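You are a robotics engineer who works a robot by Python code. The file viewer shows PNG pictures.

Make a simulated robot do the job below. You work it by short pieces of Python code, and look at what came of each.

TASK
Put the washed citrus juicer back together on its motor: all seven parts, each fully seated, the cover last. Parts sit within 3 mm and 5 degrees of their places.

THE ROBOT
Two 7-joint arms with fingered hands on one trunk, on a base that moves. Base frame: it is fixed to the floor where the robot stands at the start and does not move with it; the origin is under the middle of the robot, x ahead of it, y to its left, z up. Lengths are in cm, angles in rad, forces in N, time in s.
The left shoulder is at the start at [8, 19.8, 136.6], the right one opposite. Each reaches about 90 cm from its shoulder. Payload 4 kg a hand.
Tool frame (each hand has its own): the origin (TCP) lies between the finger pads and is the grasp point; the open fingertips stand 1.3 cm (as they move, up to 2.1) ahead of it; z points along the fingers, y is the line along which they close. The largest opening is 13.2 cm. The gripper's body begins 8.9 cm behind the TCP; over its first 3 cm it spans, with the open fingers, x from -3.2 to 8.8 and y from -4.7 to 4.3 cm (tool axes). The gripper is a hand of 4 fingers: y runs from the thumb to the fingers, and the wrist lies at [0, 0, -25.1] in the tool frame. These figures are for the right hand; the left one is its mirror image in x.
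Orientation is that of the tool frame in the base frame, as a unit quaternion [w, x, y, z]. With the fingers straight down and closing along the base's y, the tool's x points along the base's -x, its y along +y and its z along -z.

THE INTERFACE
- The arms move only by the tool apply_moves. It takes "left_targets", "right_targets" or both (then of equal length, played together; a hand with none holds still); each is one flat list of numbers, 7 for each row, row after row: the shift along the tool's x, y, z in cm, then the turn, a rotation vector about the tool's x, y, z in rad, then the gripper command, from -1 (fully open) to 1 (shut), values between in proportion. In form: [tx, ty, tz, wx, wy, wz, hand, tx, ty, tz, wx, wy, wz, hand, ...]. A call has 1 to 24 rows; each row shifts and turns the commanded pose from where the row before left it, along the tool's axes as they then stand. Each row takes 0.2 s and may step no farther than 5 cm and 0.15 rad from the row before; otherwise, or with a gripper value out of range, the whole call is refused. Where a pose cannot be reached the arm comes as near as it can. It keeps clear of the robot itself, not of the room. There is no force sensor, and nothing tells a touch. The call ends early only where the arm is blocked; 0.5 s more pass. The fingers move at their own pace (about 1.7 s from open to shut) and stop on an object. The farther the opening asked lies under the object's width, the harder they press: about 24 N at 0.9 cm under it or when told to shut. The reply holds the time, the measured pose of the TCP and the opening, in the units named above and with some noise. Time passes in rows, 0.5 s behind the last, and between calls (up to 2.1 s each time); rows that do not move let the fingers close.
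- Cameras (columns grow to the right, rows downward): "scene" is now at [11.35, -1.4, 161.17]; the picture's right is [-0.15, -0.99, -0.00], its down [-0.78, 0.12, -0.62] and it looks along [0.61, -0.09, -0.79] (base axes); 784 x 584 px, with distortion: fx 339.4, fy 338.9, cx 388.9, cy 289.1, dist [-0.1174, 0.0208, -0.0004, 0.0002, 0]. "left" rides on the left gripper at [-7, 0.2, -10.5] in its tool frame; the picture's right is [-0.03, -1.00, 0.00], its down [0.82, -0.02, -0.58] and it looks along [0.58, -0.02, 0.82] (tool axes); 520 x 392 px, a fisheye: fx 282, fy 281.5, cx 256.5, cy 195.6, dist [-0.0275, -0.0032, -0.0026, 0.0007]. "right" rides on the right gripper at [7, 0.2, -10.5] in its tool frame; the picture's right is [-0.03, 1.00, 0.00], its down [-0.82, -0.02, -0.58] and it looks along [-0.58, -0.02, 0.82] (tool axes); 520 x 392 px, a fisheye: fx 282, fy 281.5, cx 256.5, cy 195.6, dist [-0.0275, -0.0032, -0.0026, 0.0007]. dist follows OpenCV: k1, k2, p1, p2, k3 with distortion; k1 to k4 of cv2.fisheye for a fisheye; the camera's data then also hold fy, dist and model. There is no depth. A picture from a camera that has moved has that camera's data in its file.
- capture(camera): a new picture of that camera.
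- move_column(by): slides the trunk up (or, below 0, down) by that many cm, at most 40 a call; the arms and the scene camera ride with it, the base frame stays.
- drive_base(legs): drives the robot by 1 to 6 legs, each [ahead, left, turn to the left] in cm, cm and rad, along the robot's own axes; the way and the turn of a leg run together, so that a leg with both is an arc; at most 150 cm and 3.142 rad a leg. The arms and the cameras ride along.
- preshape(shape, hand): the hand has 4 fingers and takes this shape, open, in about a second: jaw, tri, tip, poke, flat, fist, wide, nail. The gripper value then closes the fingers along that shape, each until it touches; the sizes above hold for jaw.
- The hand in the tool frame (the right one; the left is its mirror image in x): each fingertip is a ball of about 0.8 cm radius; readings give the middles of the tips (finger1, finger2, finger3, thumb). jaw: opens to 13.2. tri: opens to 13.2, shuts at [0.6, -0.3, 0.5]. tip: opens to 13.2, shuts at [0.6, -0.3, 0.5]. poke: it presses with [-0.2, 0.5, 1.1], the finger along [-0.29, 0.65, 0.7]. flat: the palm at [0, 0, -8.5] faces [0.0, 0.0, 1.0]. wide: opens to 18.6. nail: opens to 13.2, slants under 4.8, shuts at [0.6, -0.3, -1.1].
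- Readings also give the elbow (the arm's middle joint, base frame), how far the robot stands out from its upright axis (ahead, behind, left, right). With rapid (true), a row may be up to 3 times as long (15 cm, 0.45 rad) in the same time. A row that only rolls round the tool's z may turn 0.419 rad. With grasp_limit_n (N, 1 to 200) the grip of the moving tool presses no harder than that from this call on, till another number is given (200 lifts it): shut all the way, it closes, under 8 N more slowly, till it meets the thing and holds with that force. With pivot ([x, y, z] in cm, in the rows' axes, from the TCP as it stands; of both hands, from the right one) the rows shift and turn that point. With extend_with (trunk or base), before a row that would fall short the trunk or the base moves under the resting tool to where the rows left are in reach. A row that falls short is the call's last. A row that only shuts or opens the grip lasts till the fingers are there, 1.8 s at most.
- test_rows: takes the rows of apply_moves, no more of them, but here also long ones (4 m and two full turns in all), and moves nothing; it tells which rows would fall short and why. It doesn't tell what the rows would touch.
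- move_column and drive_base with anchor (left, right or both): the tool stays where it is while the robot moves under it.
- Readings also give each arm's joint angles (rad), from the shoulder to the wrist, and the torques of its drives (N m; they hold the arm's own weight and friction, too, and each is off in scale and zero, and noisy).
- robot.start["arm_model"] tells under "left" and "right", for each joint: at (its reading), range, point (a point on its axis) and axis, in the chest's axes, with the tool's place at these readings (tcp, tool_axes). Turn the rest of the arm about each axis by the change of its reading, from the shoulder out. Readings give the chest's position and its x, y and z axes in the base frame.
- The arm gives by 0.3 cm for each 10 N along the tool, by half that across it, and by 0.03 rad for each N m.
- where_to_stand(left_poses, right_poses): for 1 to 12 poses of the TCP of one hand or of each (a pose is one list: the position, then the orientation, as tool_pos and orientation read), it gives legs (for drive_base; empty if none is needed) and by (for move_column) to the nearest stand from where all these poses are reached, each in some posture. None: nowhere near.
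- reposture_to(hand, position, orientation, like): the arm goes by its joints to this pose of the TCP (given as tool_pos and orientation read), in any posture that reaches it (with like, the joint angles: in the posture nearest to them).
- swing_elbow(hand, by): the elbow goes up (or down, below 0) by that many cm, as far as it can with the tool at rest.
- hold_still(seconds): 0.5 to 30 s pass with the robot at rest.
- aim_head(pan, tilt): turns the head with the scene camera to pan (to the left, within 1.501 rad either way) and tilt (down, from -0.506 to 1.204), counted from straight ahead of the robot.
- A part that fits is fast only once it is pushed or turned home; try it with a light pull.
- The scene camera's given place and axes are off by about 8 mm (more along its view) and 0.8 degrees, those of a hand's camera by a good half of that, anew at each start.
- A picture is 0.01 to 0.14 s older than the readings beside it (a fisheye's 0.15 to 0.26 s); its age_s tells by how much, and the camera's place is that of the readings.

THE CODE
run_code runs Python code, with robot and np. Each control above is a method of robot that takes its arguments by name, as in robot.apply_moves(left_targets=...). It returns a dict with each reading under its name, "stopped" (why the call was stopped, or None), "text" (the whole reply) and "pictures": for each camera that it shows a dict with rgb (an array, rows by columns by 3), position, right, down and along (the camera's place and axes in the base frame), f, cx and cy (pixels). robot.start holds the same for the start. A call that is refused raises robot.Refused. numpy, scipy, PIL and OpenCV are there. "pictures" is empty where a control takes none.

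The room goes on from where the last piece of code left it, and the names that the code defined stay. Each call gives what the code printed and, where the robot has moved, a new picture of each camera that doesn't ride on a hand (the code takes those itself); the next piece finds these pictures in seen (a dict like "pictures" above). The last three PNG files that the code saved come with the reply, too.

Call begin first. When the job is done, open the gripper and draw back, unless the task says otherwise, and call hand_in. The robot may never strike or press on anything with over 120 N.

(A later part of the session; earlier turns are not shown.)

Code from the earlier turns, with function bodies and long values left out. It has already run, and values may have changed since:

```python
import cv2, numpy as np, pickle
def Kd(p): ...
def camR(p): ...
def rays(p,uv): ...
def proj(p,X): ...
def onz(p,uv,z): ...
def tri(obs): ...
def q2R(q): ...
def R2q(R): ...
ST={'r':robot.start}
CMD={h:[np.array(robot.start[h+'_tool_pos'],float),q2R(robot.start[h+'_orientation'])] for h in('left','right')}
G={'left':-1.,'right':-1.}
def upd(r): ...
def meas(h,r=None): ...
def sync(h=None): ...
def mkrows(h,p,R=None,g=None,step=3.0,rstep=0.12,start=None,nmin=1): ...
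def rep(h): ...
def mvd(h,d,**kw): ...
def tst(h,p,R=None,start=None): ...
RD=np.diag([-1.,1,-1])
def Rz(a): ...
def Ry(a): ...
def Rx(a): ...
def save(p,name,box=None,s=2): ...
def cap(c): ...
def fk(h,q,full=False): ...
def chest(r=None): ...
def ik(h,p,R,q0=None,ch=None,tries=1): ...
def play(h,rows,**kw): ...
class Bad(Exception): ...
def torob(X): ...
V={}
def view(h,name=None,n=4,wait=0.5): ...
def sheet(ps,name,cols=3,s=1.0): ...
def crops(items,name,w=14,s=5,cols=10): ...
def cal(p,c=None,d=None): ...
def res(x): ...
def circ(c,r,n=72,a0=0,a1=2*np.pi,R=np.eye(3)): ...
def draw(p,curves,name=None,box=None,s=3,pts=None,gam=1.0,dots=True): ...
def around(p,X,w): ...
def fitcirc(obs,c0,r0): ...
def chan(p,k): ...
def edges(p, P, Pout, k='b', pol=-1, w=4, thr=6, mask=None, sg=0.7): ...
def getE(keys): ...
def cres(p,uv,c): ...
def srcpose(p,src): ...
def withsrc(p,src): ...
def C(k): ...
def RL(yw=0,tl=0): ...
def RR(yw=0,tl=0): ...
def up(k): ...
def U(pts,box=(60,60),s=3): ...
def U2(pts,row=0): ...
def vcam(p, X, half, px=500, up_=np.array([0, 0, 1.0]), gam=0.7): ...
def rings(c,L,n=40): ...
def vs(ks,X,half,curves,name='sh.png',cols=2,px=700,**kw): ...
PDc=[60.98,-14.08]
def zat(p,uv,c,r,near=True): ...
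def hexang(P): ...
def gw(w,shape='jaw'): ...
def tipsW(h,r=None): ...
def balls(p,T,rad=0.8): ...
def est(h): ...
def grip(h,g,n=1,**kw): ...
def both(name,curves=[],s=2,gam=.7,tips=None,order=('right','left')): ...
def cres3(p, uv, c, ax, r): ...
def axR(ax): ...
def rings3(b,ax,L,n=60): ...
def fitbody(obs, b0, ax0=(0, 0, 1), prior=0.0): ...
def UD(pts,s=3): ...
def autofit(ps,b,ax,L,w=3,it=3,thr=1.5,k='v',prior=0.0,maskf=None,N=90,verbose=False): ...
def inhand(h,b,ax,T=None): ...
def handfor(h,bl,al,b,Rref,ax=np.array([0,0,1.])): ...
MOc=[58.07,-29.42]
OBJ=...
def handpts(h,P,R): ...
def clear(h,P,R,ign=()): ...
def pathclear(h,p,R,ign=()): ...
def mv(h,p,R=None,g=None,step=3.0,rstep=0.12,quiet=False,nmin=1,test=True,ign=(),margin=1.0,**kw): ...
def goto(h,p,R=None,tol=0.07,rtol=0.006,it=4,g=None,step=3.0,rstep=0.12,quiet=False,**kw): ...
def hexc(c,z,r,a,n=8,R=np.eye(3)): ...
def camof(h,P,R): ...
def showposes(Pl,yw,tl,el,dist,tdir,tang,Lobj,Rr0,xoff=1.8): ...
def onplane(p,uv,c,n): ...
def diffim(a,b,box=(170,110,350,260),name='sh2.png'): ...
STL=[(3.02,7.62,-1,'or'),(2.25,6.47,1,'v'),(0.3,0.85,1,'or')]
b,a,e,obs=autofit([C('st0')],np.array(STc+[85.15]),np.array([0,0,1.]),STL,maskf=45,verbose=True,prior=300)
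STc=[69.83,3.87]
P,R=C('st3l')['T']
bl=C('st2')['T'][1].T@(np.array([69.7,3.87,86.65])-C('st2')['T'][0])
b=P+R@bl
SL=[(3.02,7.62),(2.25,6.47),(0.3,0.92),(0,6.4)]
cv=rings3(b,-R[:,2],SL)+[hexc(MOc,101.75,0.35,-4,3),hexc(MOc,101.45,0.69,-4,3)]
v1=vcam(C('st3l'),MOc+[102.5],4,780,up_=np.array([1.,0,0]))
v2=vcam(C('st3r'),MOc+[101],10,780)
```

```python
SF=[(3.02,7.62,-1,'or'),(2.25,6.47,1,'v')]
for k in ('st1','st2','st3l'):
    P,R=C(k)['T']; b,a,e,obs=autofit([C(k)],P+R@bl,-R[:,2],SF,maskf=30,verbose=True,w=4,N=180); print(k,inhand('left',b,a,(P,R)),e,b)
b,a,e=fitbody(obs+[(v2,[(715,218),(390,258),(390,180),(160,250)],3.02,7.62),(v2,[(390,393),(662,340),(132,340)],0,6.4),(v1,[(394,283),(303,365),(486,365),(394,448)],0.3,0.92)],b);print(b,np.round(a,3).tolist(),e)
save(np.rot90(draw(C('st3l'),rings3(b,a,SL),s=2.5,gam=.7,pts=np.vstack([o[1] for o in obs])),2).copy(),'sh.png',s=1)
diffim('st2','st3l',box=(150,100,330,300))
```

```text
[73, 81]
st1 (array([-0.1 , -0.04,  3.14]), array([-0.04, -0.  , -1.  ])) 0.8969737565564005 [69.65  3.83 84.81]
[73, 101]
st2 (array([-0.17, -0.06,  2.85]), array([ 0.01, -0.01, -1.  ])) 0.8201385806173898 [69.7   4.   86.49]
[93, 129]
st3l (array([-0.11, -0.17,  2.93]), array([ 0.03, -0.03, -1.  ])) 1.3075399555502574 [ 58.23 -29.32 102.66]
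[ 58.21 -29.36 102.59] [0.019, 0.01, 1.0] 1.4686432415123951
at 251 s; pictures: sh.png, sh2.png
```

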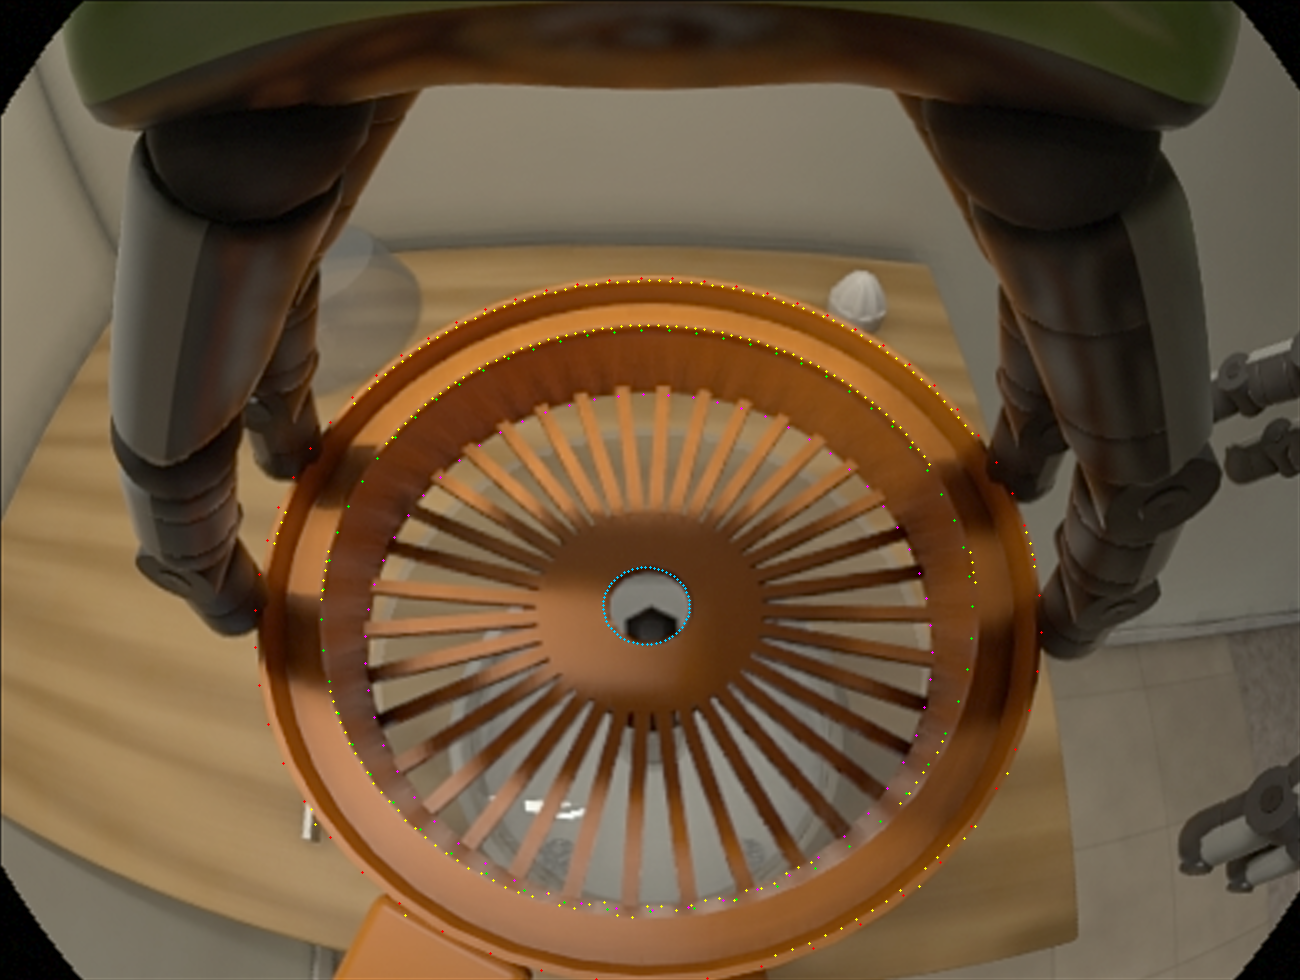

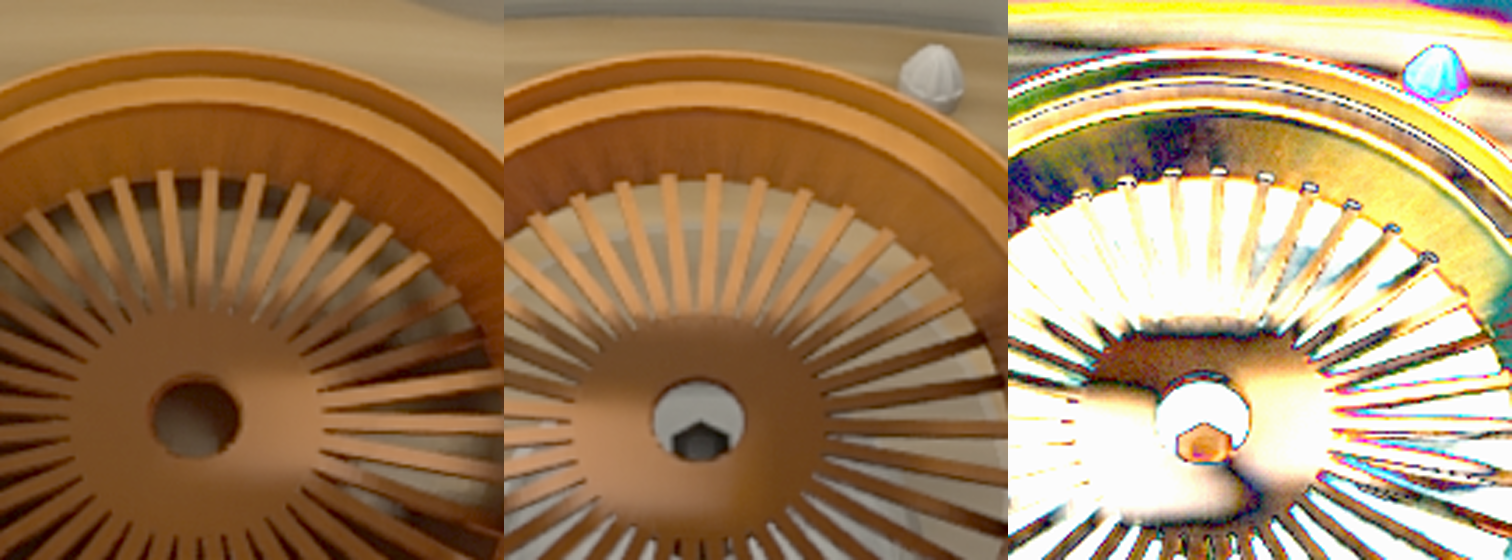

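```python
mvd('left',[-0.08,-0.04,-1.5],step=0.3,ign=('mot','asp'))
view('left','st4l',n=3,wait=0); view('right','st4r',n=3,wait=0)
v1=vcam(C('st4l'),MOc+[101.5],3,780,up_=np.array([1.,0,0]));v2=vcam(C('st4r'),MOc+[101],10,780)
cv=rings3(MOc+[101.2],[0,0,1],SL)+[hexc(MOc,101.75,0.35,-4,3),hexc(MOc,101.45,0.69,-4,3)]
sheet([draw(v1,cv,s=1),draw(v2,cv,s=1)],'sh.png',2)
```

```text
left t 252.3 pos [ 58.18 -29.47 104.15] err [-0.03  0.07  0.07] roterr [0.001, 0.002, 0.0] w 14.49 q [-0.52, 0.188, 0.81, 0.974, 2.087, 2.592, 1.031]
at 252 s; pictures: scene, sh.png
```

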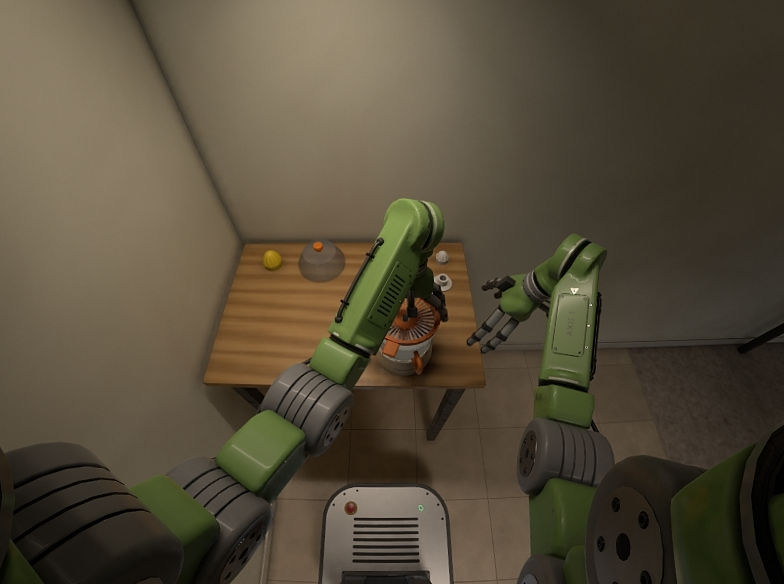

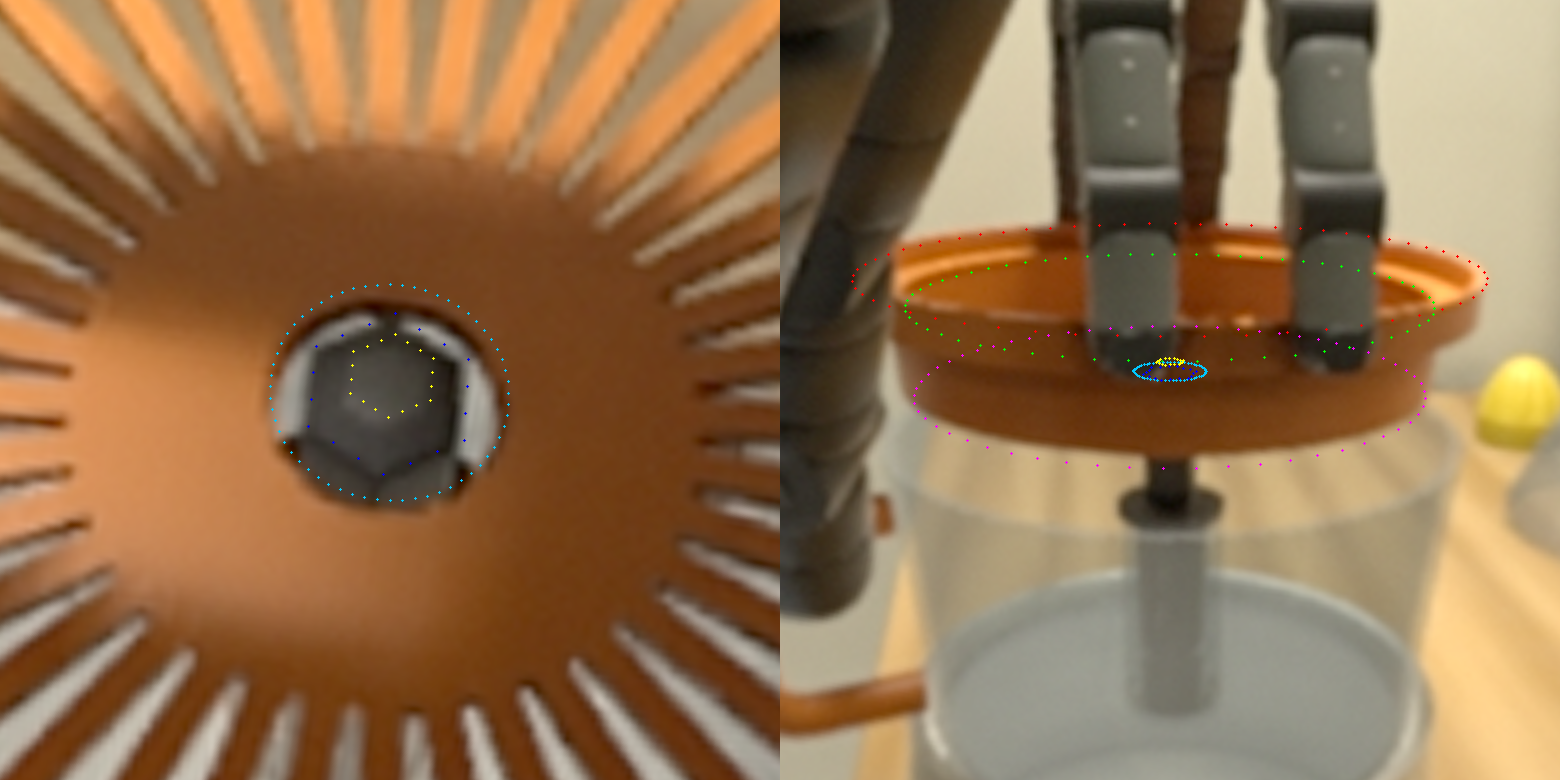

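```python
mvd('left',[0.08,0,-1.7],step=0.35,ign=('mot','asp'))
P,Q=est('left'); print(P); CMD['left']=[P,Q]
mv('left',[58.27,-29.5,100.85],Q,step=0.25,ign=('mot','asp'))
view('left','st5l',n=3,wait=0); view('right','st5r',n=3,wait=0); print(ST['r']['left_joint torques'],ST['r']['left_fingertips'])
v1=vcam(C('st5l'),MOc+[99.5],3.5,780,up_=np.array([1.,0,0]));v2=vcam(C('st5r'),MOc+[99],10,780)
cv=rings3(MOc+[97.95],[0,0,1],SL)+[hexc(MOc,101.75,0.35,-4,3),hexc(MOc,101.45,0.69,-4,3)]
sheet([draw(v1,cv,s=1),draw(v2,cv,s=1)],'sh.png',2)
```

```text
left t 253.8 pos [ 58.29 -29.45 102.47] err [-0.    0.09  0.09] roterr [0.001, 0.002, 0.0] w 14.49 q [-0.518, 0.199, 0.744, 1.004, 2.135, 2.531, 1.08]
[ 58.23 -29.42 102.42]
left t 255.6 pos [ 58.15 -29.55 100.94] err [-0.12 -0.05  0.09] roterr [0.003, -0.004, -0.0] w 14.5 q [-0.522, 0.213, 0.682, 1.019, 2.178, 2.468, 1.131]
[-0.64, 14.42, 12.52, 5.36, 0.51, -0.08, 0.13] [[-1.81, 8.05, 0.1], [1.75, 7.82, 0.19], [1.85, -8.04, 0.26], [-1.76, -8.14, 0.08]]
at 256 s; pictures: scene, sh.png
```

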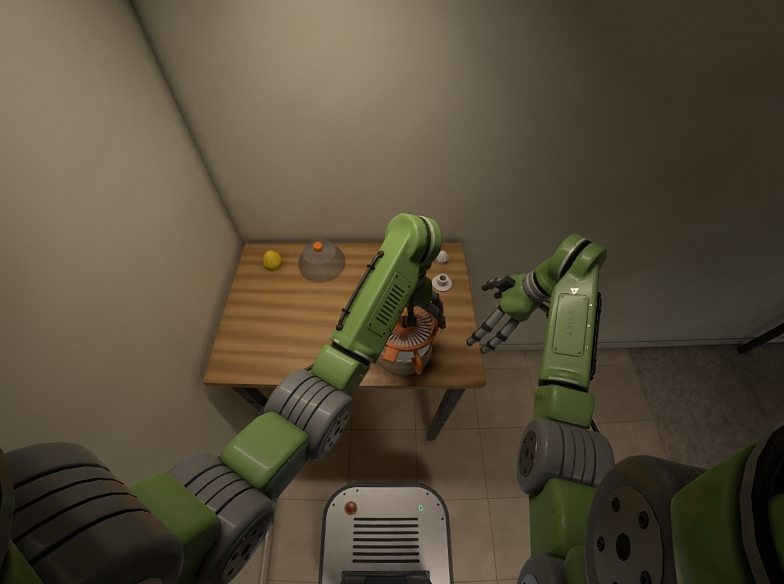

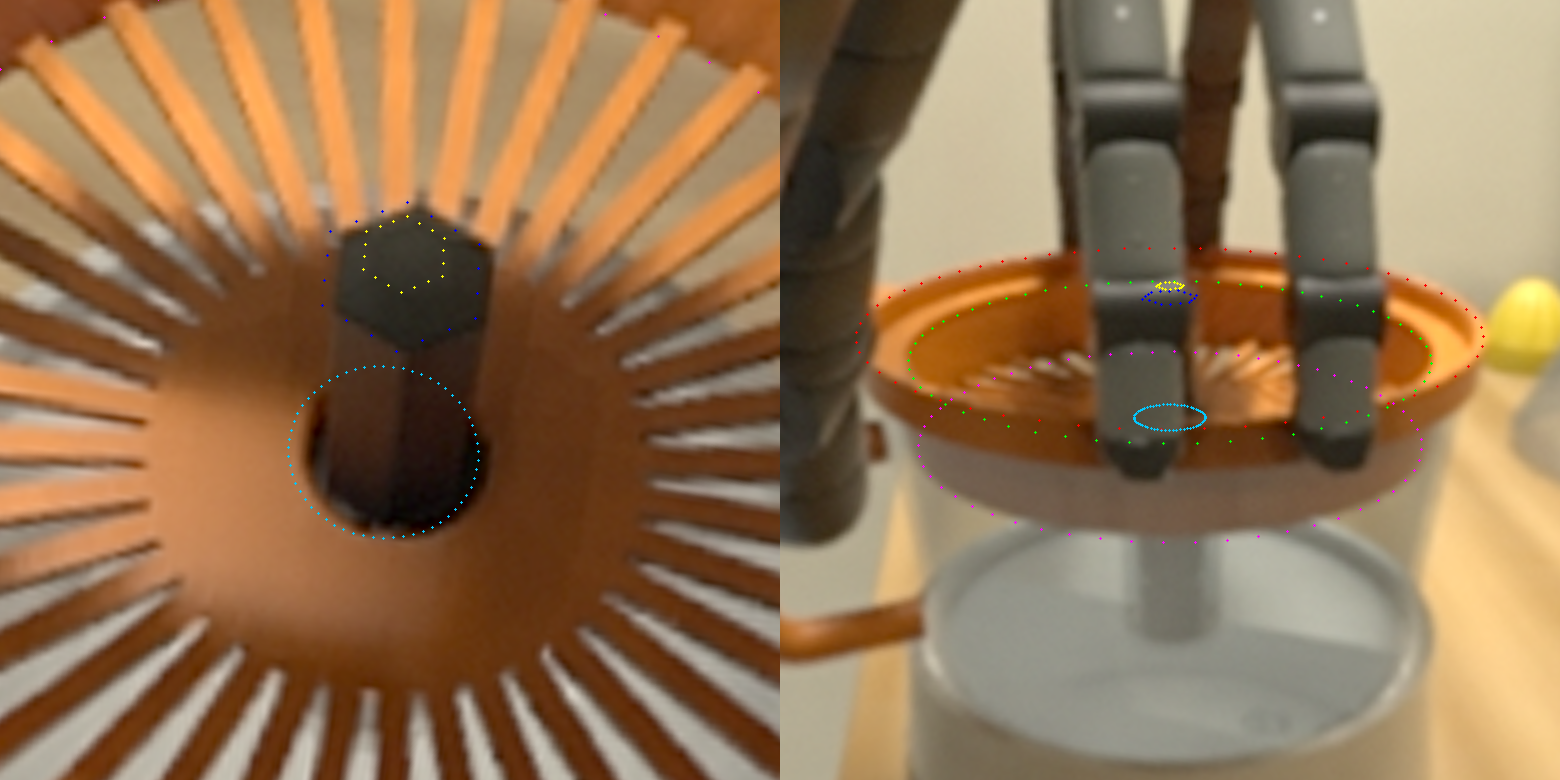

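```python
mvd('left',[0,0.05,-0.2],step=0.1,ign=('mot','asp')); print(ST['r']['left_joint torques'])
play('left',[[0,0,0,0,0,0,gw(w,'wide')] for w in (14.3,14.8,15.3,16,17)]); print(ST['r']['left_gripper_width'],ST['r']['left_fingertips'])
```

```text
left t 256.3 pos [ 58.33 -29.42 100.85] err [0.06 0.03 0.2 ] roterr [0.001, -0.004, -0.0] w 14.5 q [-0.52, 0.216, 0.679, 1.019, 2.183, 2.464, 1.131]
[0.63, 12.43, 11.47, 5.4, 0.26, -0.18, 0.2]
16.99 [[-1.89, 9.3, -0.71], [1.77, 9.34, -0.72], [1.79, -9.23, -0.68], [-1.89, -9.17, -0.72]]
at 258 s; pictures: scene
```

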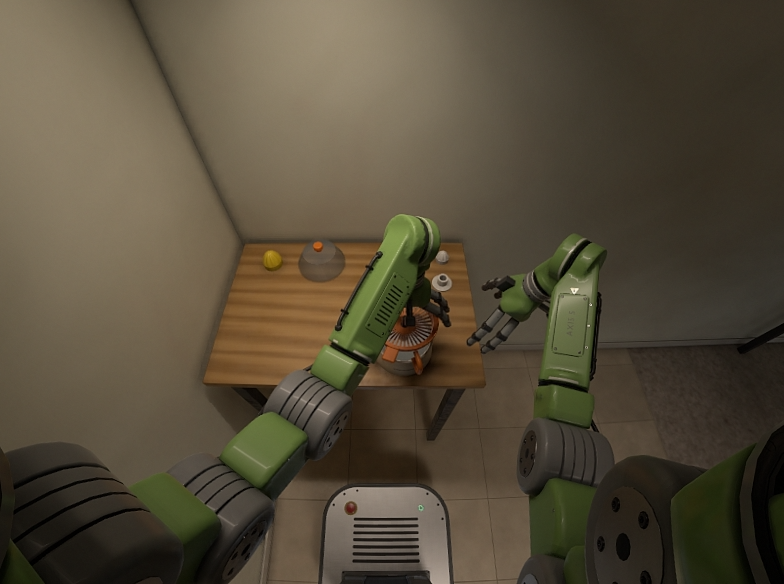

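```python
mvd('left',[0,0,5.5],step=1,ign=('mot','asp'),grasp_limit_n=200)
OBJ['mot']=[MOc,7.7,101.0]; OBJ['tab']=[[MOc[0]-8.2,MOc[1]+4.9],2.6,100.4]
mvd('left',[4.5,-0.7,-0.5],step=2)
view('left','st6l',n=6); view('right','st6r',n=6,wait=0)
v1=vcam(C('st6l'),MOc+[100.5],2.2,780,up_=np.array([1.,0,0]));v2=vcam(C('st6r'),MOc+[99],10,780)
cv=rings3(MOc+[97.95],[0,0,1],SL)+[hexc(MOc,101.75,0.35,-4,3),hexc(MOc,101.45,0.69,-4,3)]
sheet([draw(v1,cv,s=1),draw(v2,cv,s=1)],'sh.png',2)
save(np.rot90(draw(C('st6l'),cv,s=2,gam=.7),2).copy(),'sh2.png',s=1)
```

```text
left t 260.6 pos [ 58.38 -29.48 106.06] err [ 0.11 -0.03 -0.09] roterr [-0.001, -0.002, 0.002] w 17.06 q [-0.515, 0.194, 0.888, 0.93, 2.002, 2.691, 0.942]
left t 261.6 pos [ 63.12 -29.95 105.79] err [0.35 0.2  0.14] roterr [0.001, 0.002, -0.0] w 17.06 q [-0.471, 0.415, 0.679, 0.864, 2.108, 2.564, 1.005]
at 262 s; pictures: scene, sh.png, sh2.png
```

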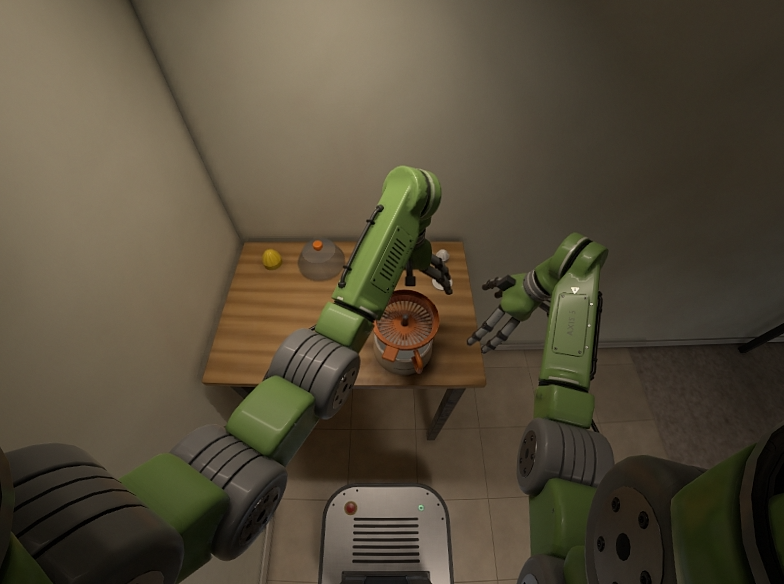

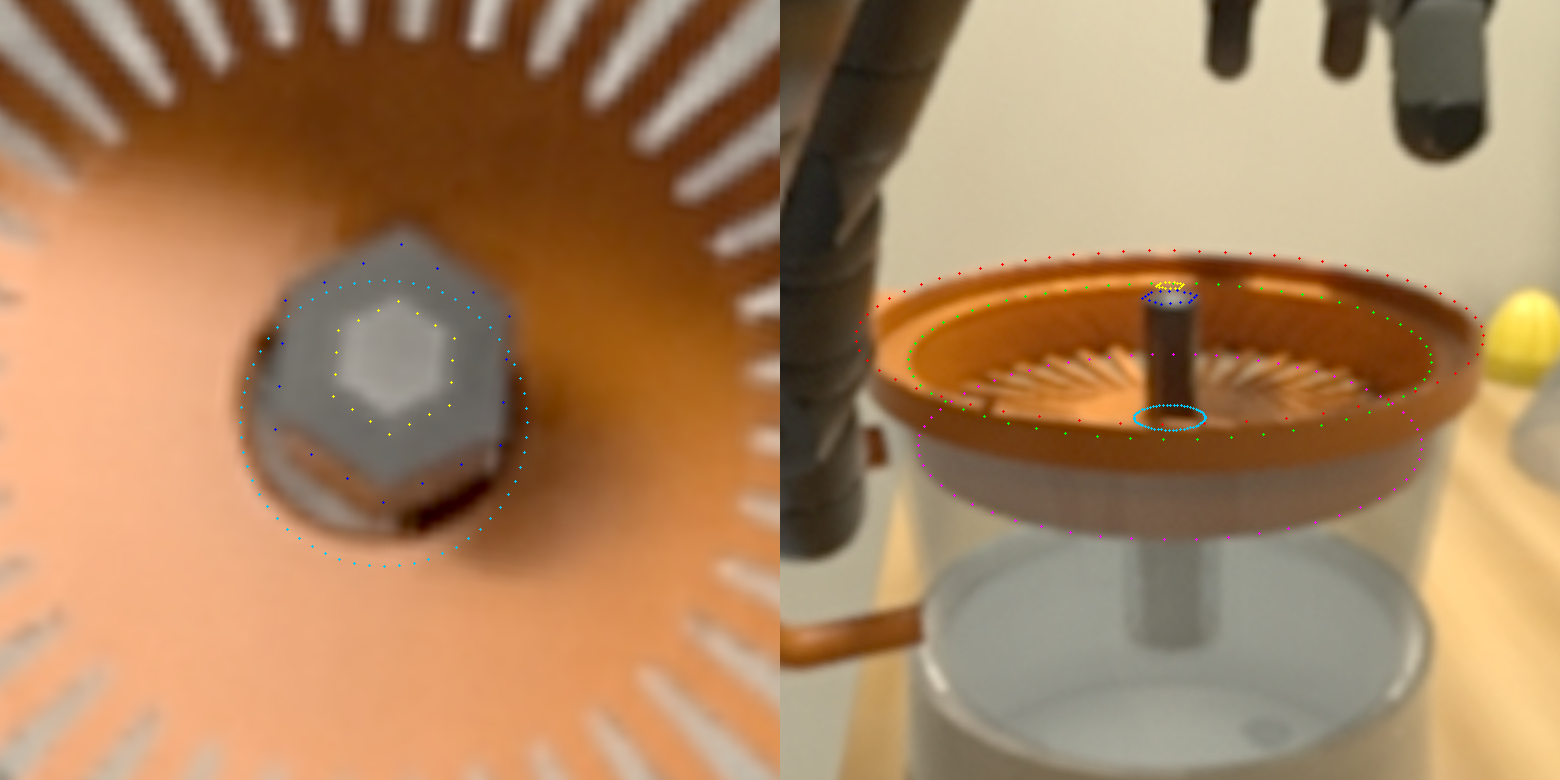

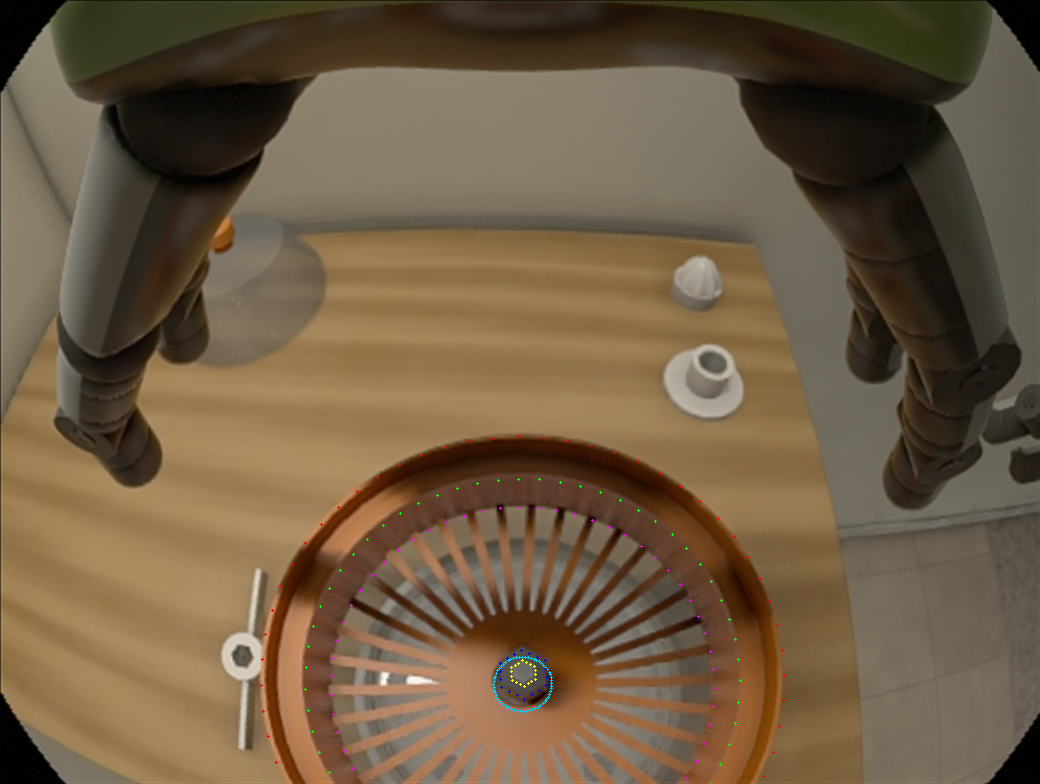

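```python
mv('left',[63,-13,105],RL(0,0))
upd(robot.preshape(shape='jaw',hand='left')); G['left']=-1
grip('left',gw(4.0))
PA=np.radians(-6.05); RP=Rz(PA+np.pi)@RD
goto('left',[PDc[0]+4.5,PDc[1]+0.5,90.5],RP,it=1,step=2)
view('left','p0',n=6)
goto('left',PDc+[89.5],RP,it=2,step=2)
view('left','p1',n=6)
def arms(c,z,a,R=np.eye(3)):
    t=np.r_[np.linspace(-5.6,-1.4,12),np.linspace(1.4,5.6,12)]
    return np.vstack([np.c_[t,0*t+s,0*t]@Rz(a).T for s in (-.2,.2)])@R.T+[c[0],c[1],z]
cv=[hexc(PDc,87.03,0.76,28.8,3),circ(PDc+[87.03],1.41,30),arms(PDc,86.55,PA)]
vv=vs(['p0','p1'],PDc+[87],6,cv,px=780,up_=np.array([1.,0,0]))
vv2=vs(['p0','p1'],PDc+[87],2,cv,px=780,up_=np.array([1.,0,0]),name='sh2.png')
```

```text
left t 264.2 pos [ 62.88 -12.97 105.1 ] err [-0.12  0.03  0.1 ] roterr [0.002, -0.002, 0.004] w 17.06 q [-0.166, -0.033, 1.072, 0.956, 2.042, 2.639, 0.644]
left w 4.02 [[-1.76, 2.77, 0.6], [1.82, 2.84, 0.5], [1.74, -2.73, 0.46], [-1.86, -2.76, 0.47]]
left goto 1 pos [ 65.85 -13.5   90.43] err [ 0.37  0.08 -0.07] rot [-0.001, 0.003, 0.0] w 4.02 q [-0.155, 0.215, 0.504, 0.97, 2.435, 2.082, 1.065]
left goto 2 pos [ 60.91 -14.01  89.51] err [-0.07  0.07  0.01] rot [-0.001, 0.001, 0.001] w 4.02 q [-0.201, 0.031, 0.567, 1.121, 2.409, 2.128, 1.084]
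at 273 s; pictures: scene, sh.png, sh2.png
```

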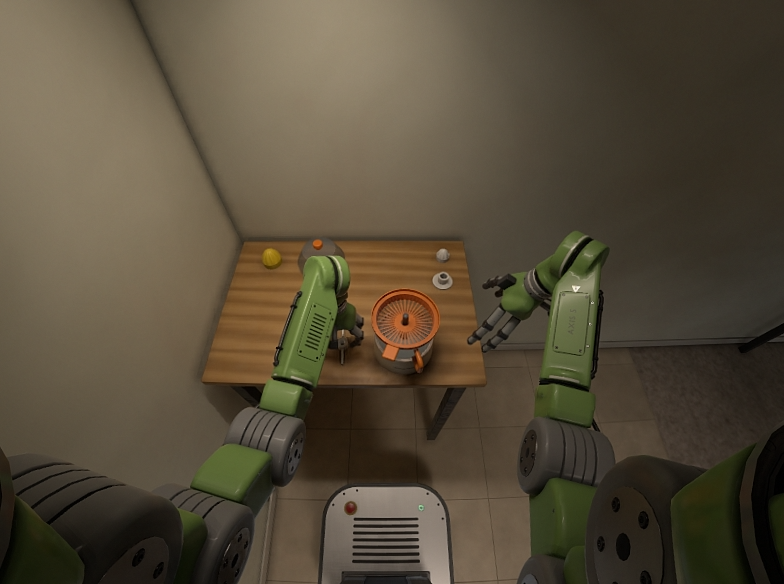

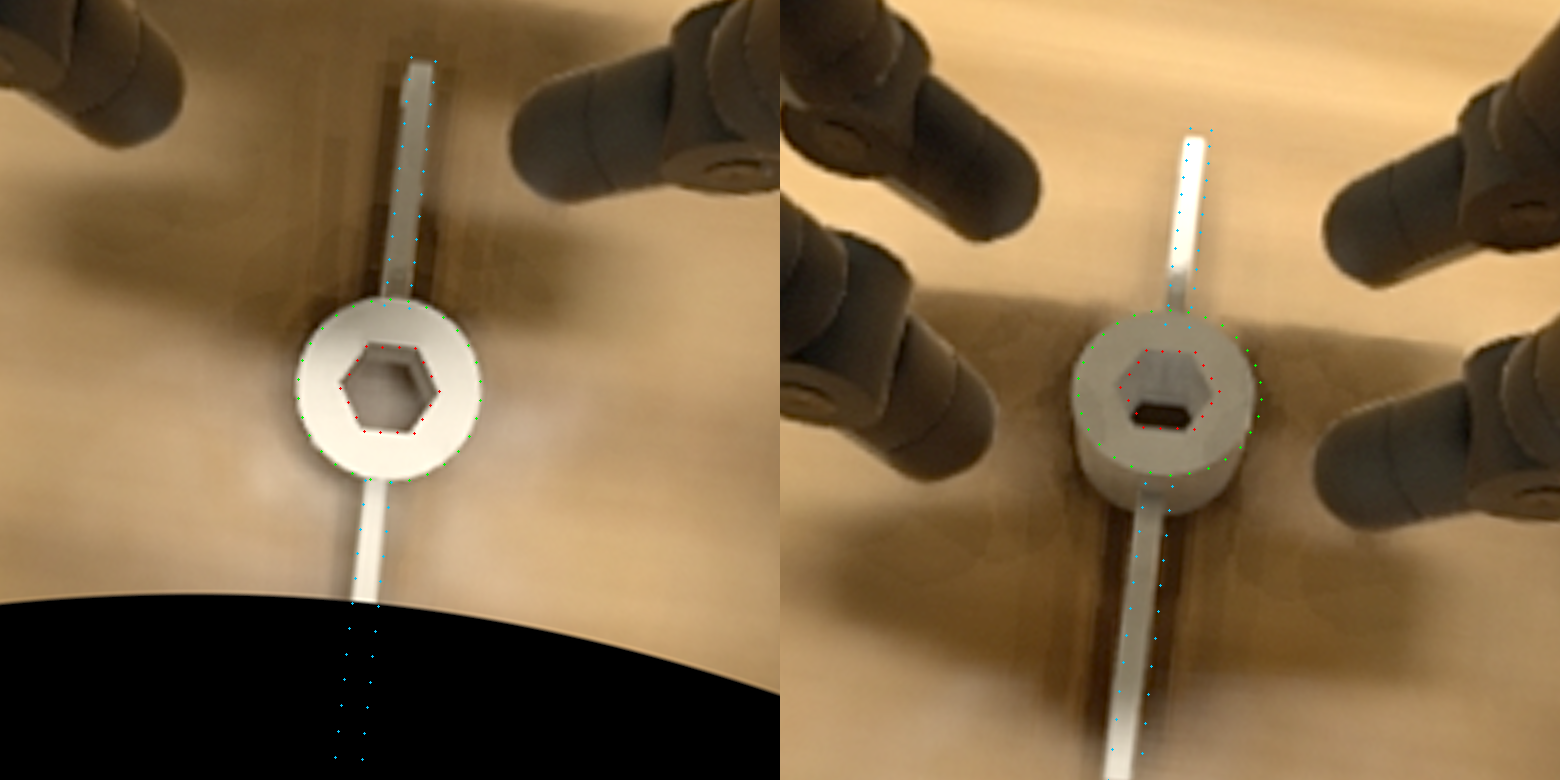

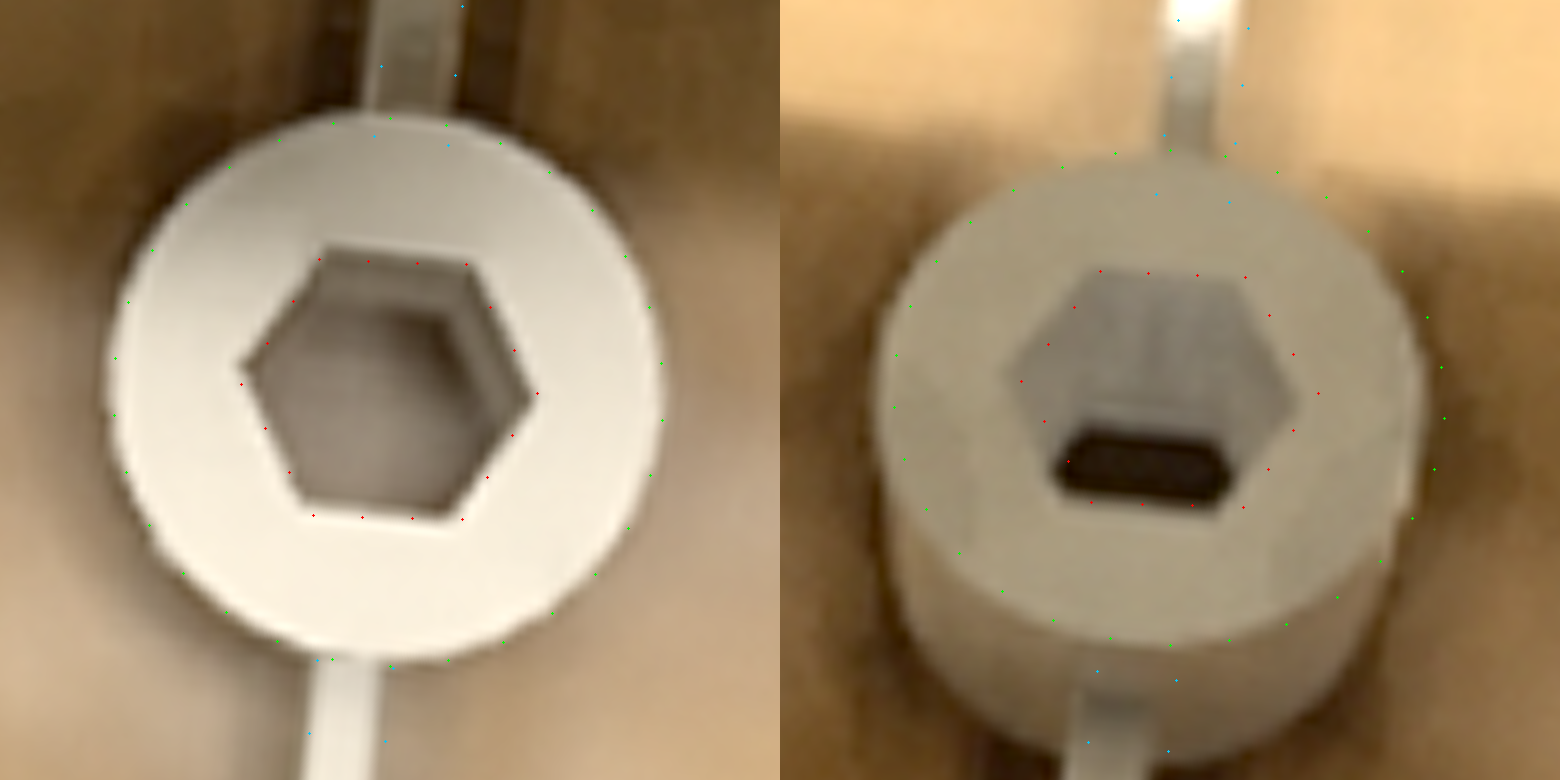

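```python
PDc=[60.98,-14.03]
grip('left',gw(3.0))
goto('left',PDc+[86.7],RP,step=0.8,ign=('pad',),margin=0.1,it=3)
grip('left',gw(1.6),2)
grip('left',1.0,grasp_limit_n=8)
view('left','p2',n=4,wait=1.0); print(ST['r']['left_gripper_width'],ST['r']['left_fingertips'])
mvd('left',[0,0,2],step=0.5,ign=('pad','table'))
view('left','p3',n=6,wait=1.0); print(ST['r']['left_gripper_width'],ST['r']['left_fingertips'])
ims=[]
for k,z in (('p2',87.03),('p3',89.03)):
    cv=[hexc(PDc,z,0.76,24,3),circ(PDc+[z],1.41,30),arms(PDc,z-.5,PA)]
    ims.append(draw(vcam(C(k),PDc+[z],6,780,up_=np.array([1.,0,0])),cv,s=1))
sheet(ims,'sh.png',2)
```

```text
left w 2.76 [[-1.84, 2.16, 0.49], [1.83, 2.12, 0.56], [1.81, -2.16, 0.41], [-1.89, -2.27, 0.48]]
left goto 3 pos [ 61.01 -13.95  86.78] err [0.03 0.08 0.08] rot [0.0, 0.001, 0.0] w 2.88 q [-0.199, 0.059, 0.494, 1.093, 2.47, 2.019, 1.143]
left w 1.32 [[-1.84, 0.7, 0.18], [1.8, 0.57, 0.11], [1.83, -0.88, 0.2], [-1.9, -1.01, 0.26]]
left w 1.11 [[-1.77, 0.94, 0.35], [1.81, 0.68, 0.24], [1.9, -0.79, 0.34], [-1.81, -1.12, 0.39]]
1.04 [[-1.81, 0.87, 0.33], [1.81, 0.68, 0.24], [1.9, -0.79, 0.34], [-1.81, -1.12, 0.39]]
left t 281.1 pos [ 60.9  -14.08  88.71] err [-0.11 -0.13 -0.07] roterr [0.002, -0.003, -0.001] w 0.96 q [-0.201, 0.037, 0.546, 1.121, 2.424, 2.1, 1.1]
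0.96 [[-1.81, 0.87, 0.33], [1.81, 0.68, 0.24], [1.82, -0.82, 0.4], [-1.81, -1.12, 0.39]]
at 282 s; pictures: scene, sh.png
```

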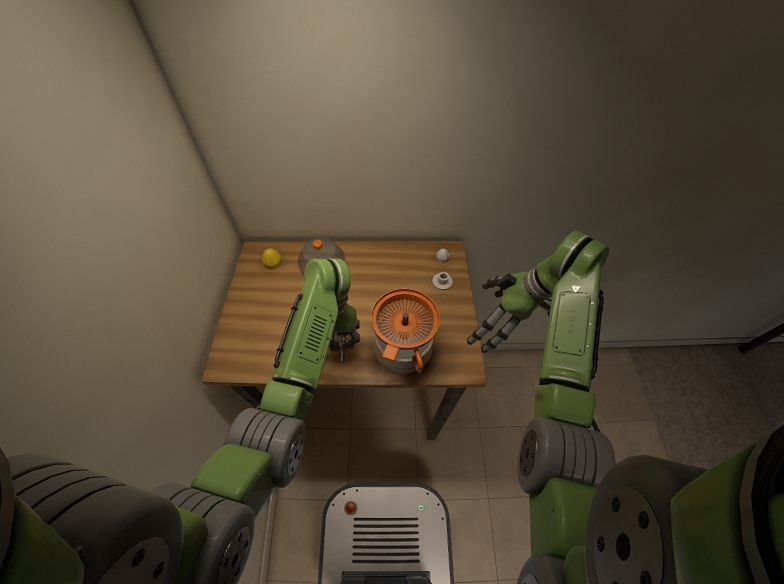

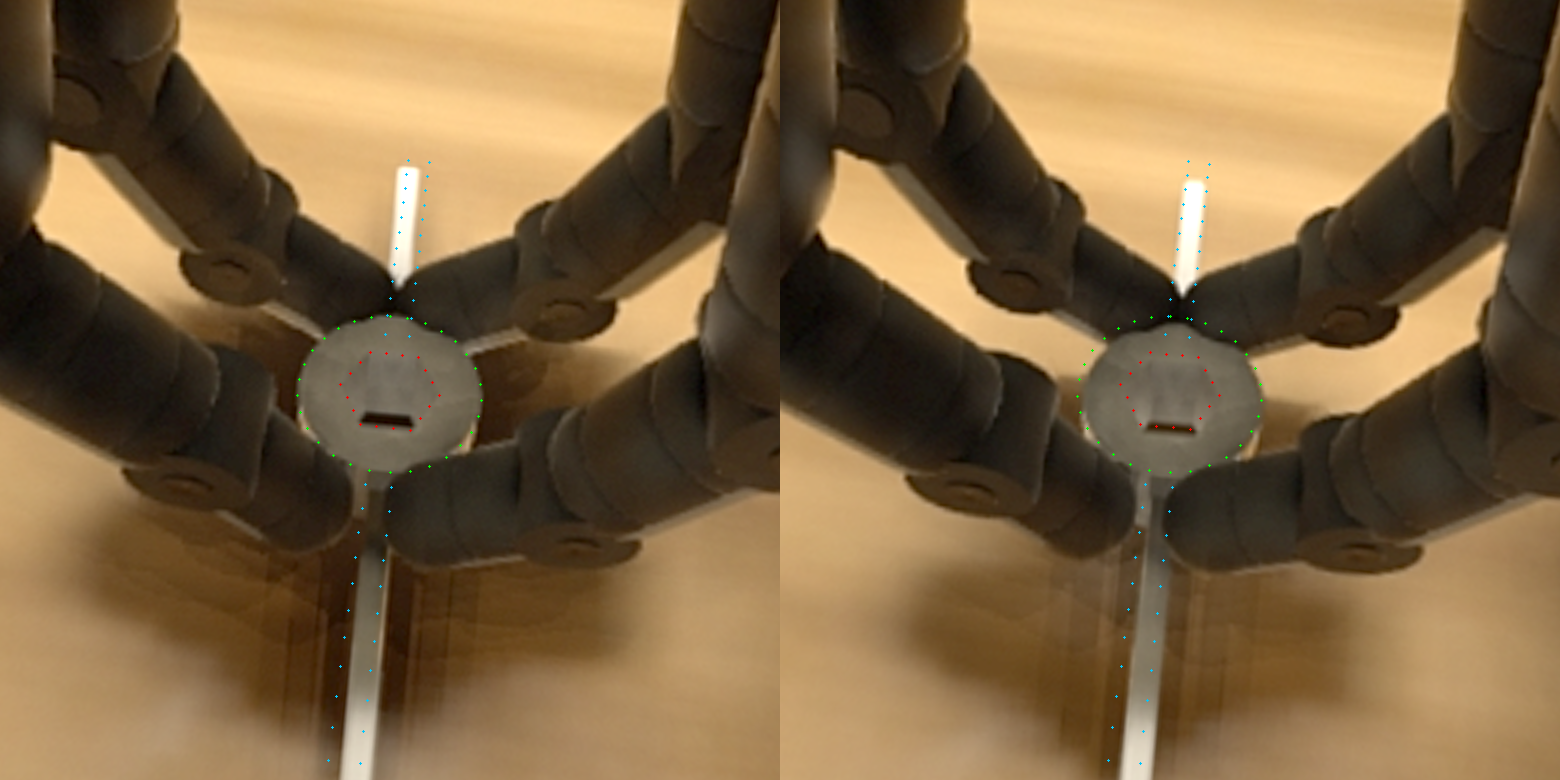

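```python
del OBJ['pad']
mv('left',[61,-13,104.5],RP,step=2.5)
RP2=Rz(np.radians(-30.0))@RP
goto('left',MOc+[104.3],RP2,step=2.2,it=3,ign=('asp',))
view('left','p4l',n=6); view('right','p4r',n=6,wait=0); print(ST['r']['left_gripper_width'],ST['r']['left_fingertips'])
P,R=C('p4l')['T']; z=P[2]+0.25
cv=[hexc(P,z,0.76,-6,3),circ([*P[:2],z],1.41,30),circ([*P[:2],z-1.85],1.41,30),arms(P,z-.5,PA-np.radians(30)),hexc(MOc,101.45,0.69,-5,3)]
v1=vcam(C('p4l'),MOc+[z],6.5,780,up_=np.array([1.,0,0]));v2=vcam(C('p4r'),MOc+[103],6.5,780)
sheet([draw(v1,cv,s=1),draw(v2,cv,s=1)],'sh.png',2)
```

```text
left t 284.0 pos [ 60.83 -12.9  104.48] err [-0.17  0.1  -0.02] roterr [-0.002, -0.006, -0.0] w 0.92 q [-0.176, -0.115, 1.079, 1.058, 1.991, 2.702, 0.642]
left goto 2 pos [ 58.07 -29.36 104.32] err [-0.    0.06  0.02] rot [-0.0, 0.001, -0.005] w 0.92 q [-0.52, 0.152, 0.915, 0.878, 2.133, 2.531, 0.6]
0.88 [[-1.78, 0.77, 0.36], [1.77, 0.59, 0.37], [1.82, -0.71, 0.26], [-1.83, -1.12, 0.4]]
at 288 s; pictures: scene, sh.png
```

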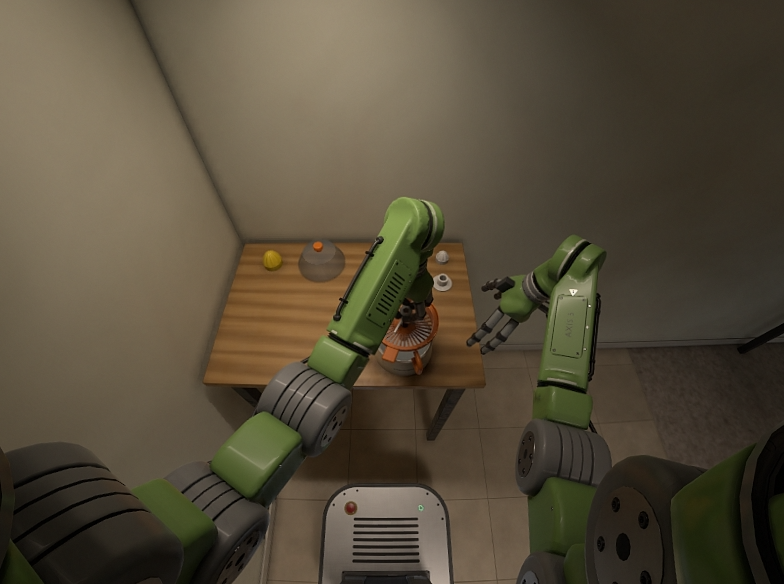

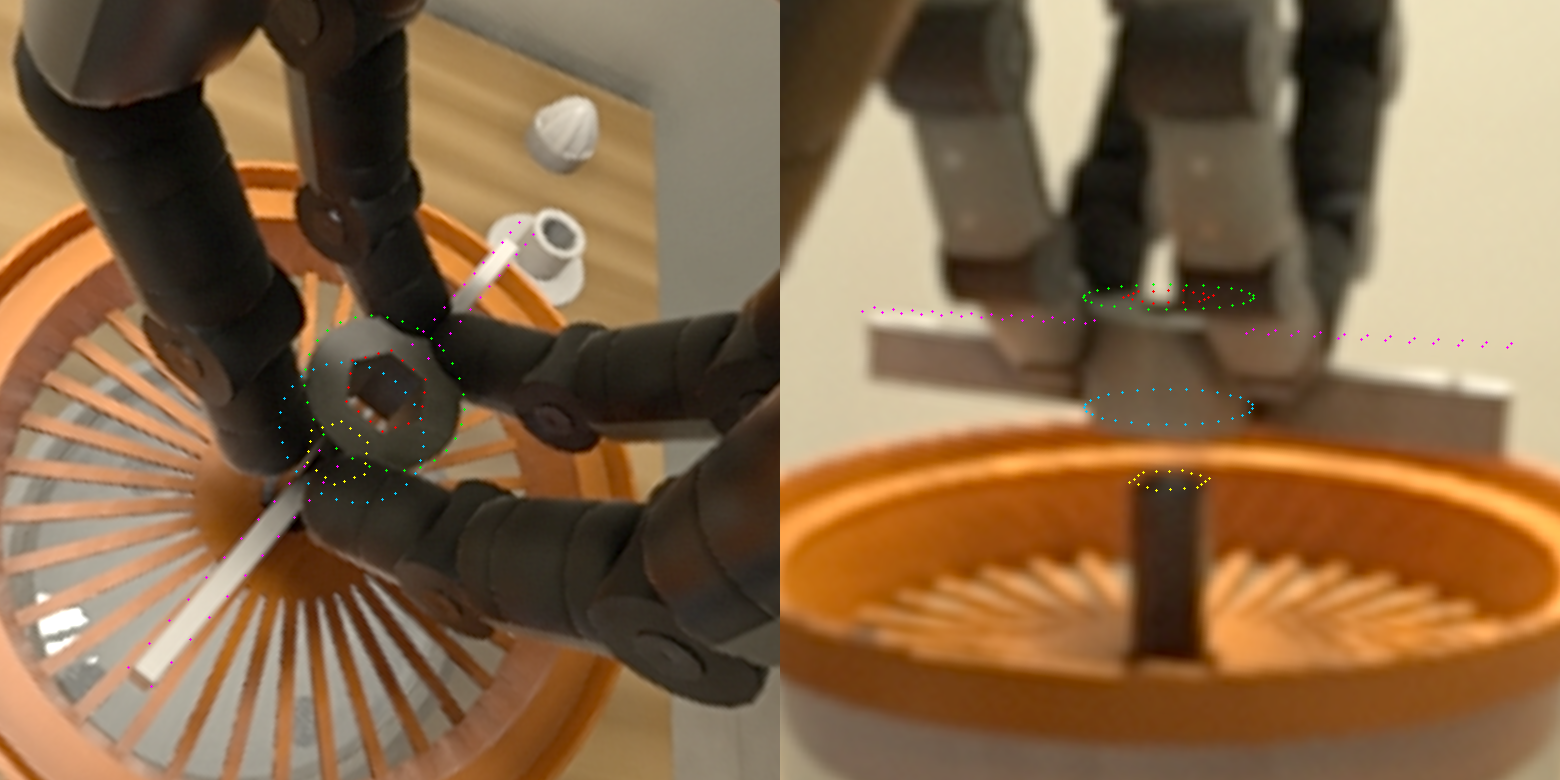

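```python
A,ea=tri([(v1,(141,675)),(v2,(89,320))]); B,eb=tri([(v1,(512,245)),(v2,(729,390))]); print(A,ea,B,eb,np.linalg.norm(B-A),(A+B)/2,np.degrees(np.arctan2(*(B-A)[[1,0]])),np.degrees(np.arcsin((B-A)[2]/np.linalg.norm(B-A))))
vA=vcam(C('p4l'),(A+B)/2+[0,0,.5],2.2,780,up_=np.array([1.,0,0]),gam=.6); vB=vcam(C('p4r'),MOc+[102.8],2.5,780,gam=.5)
sheet([vA,vB],'sh.png',2)
```

```text
[ 53.55 -26.1  103.87] [1.1, 0.8] [ 62.62 -32.69 103.37] [1.0, 1.3] 11.221237574793058 [ 58.09 -29.39 103.62] -36.015261976844805 -2.555300220986222
at 288 s; pictures: sh.png
```

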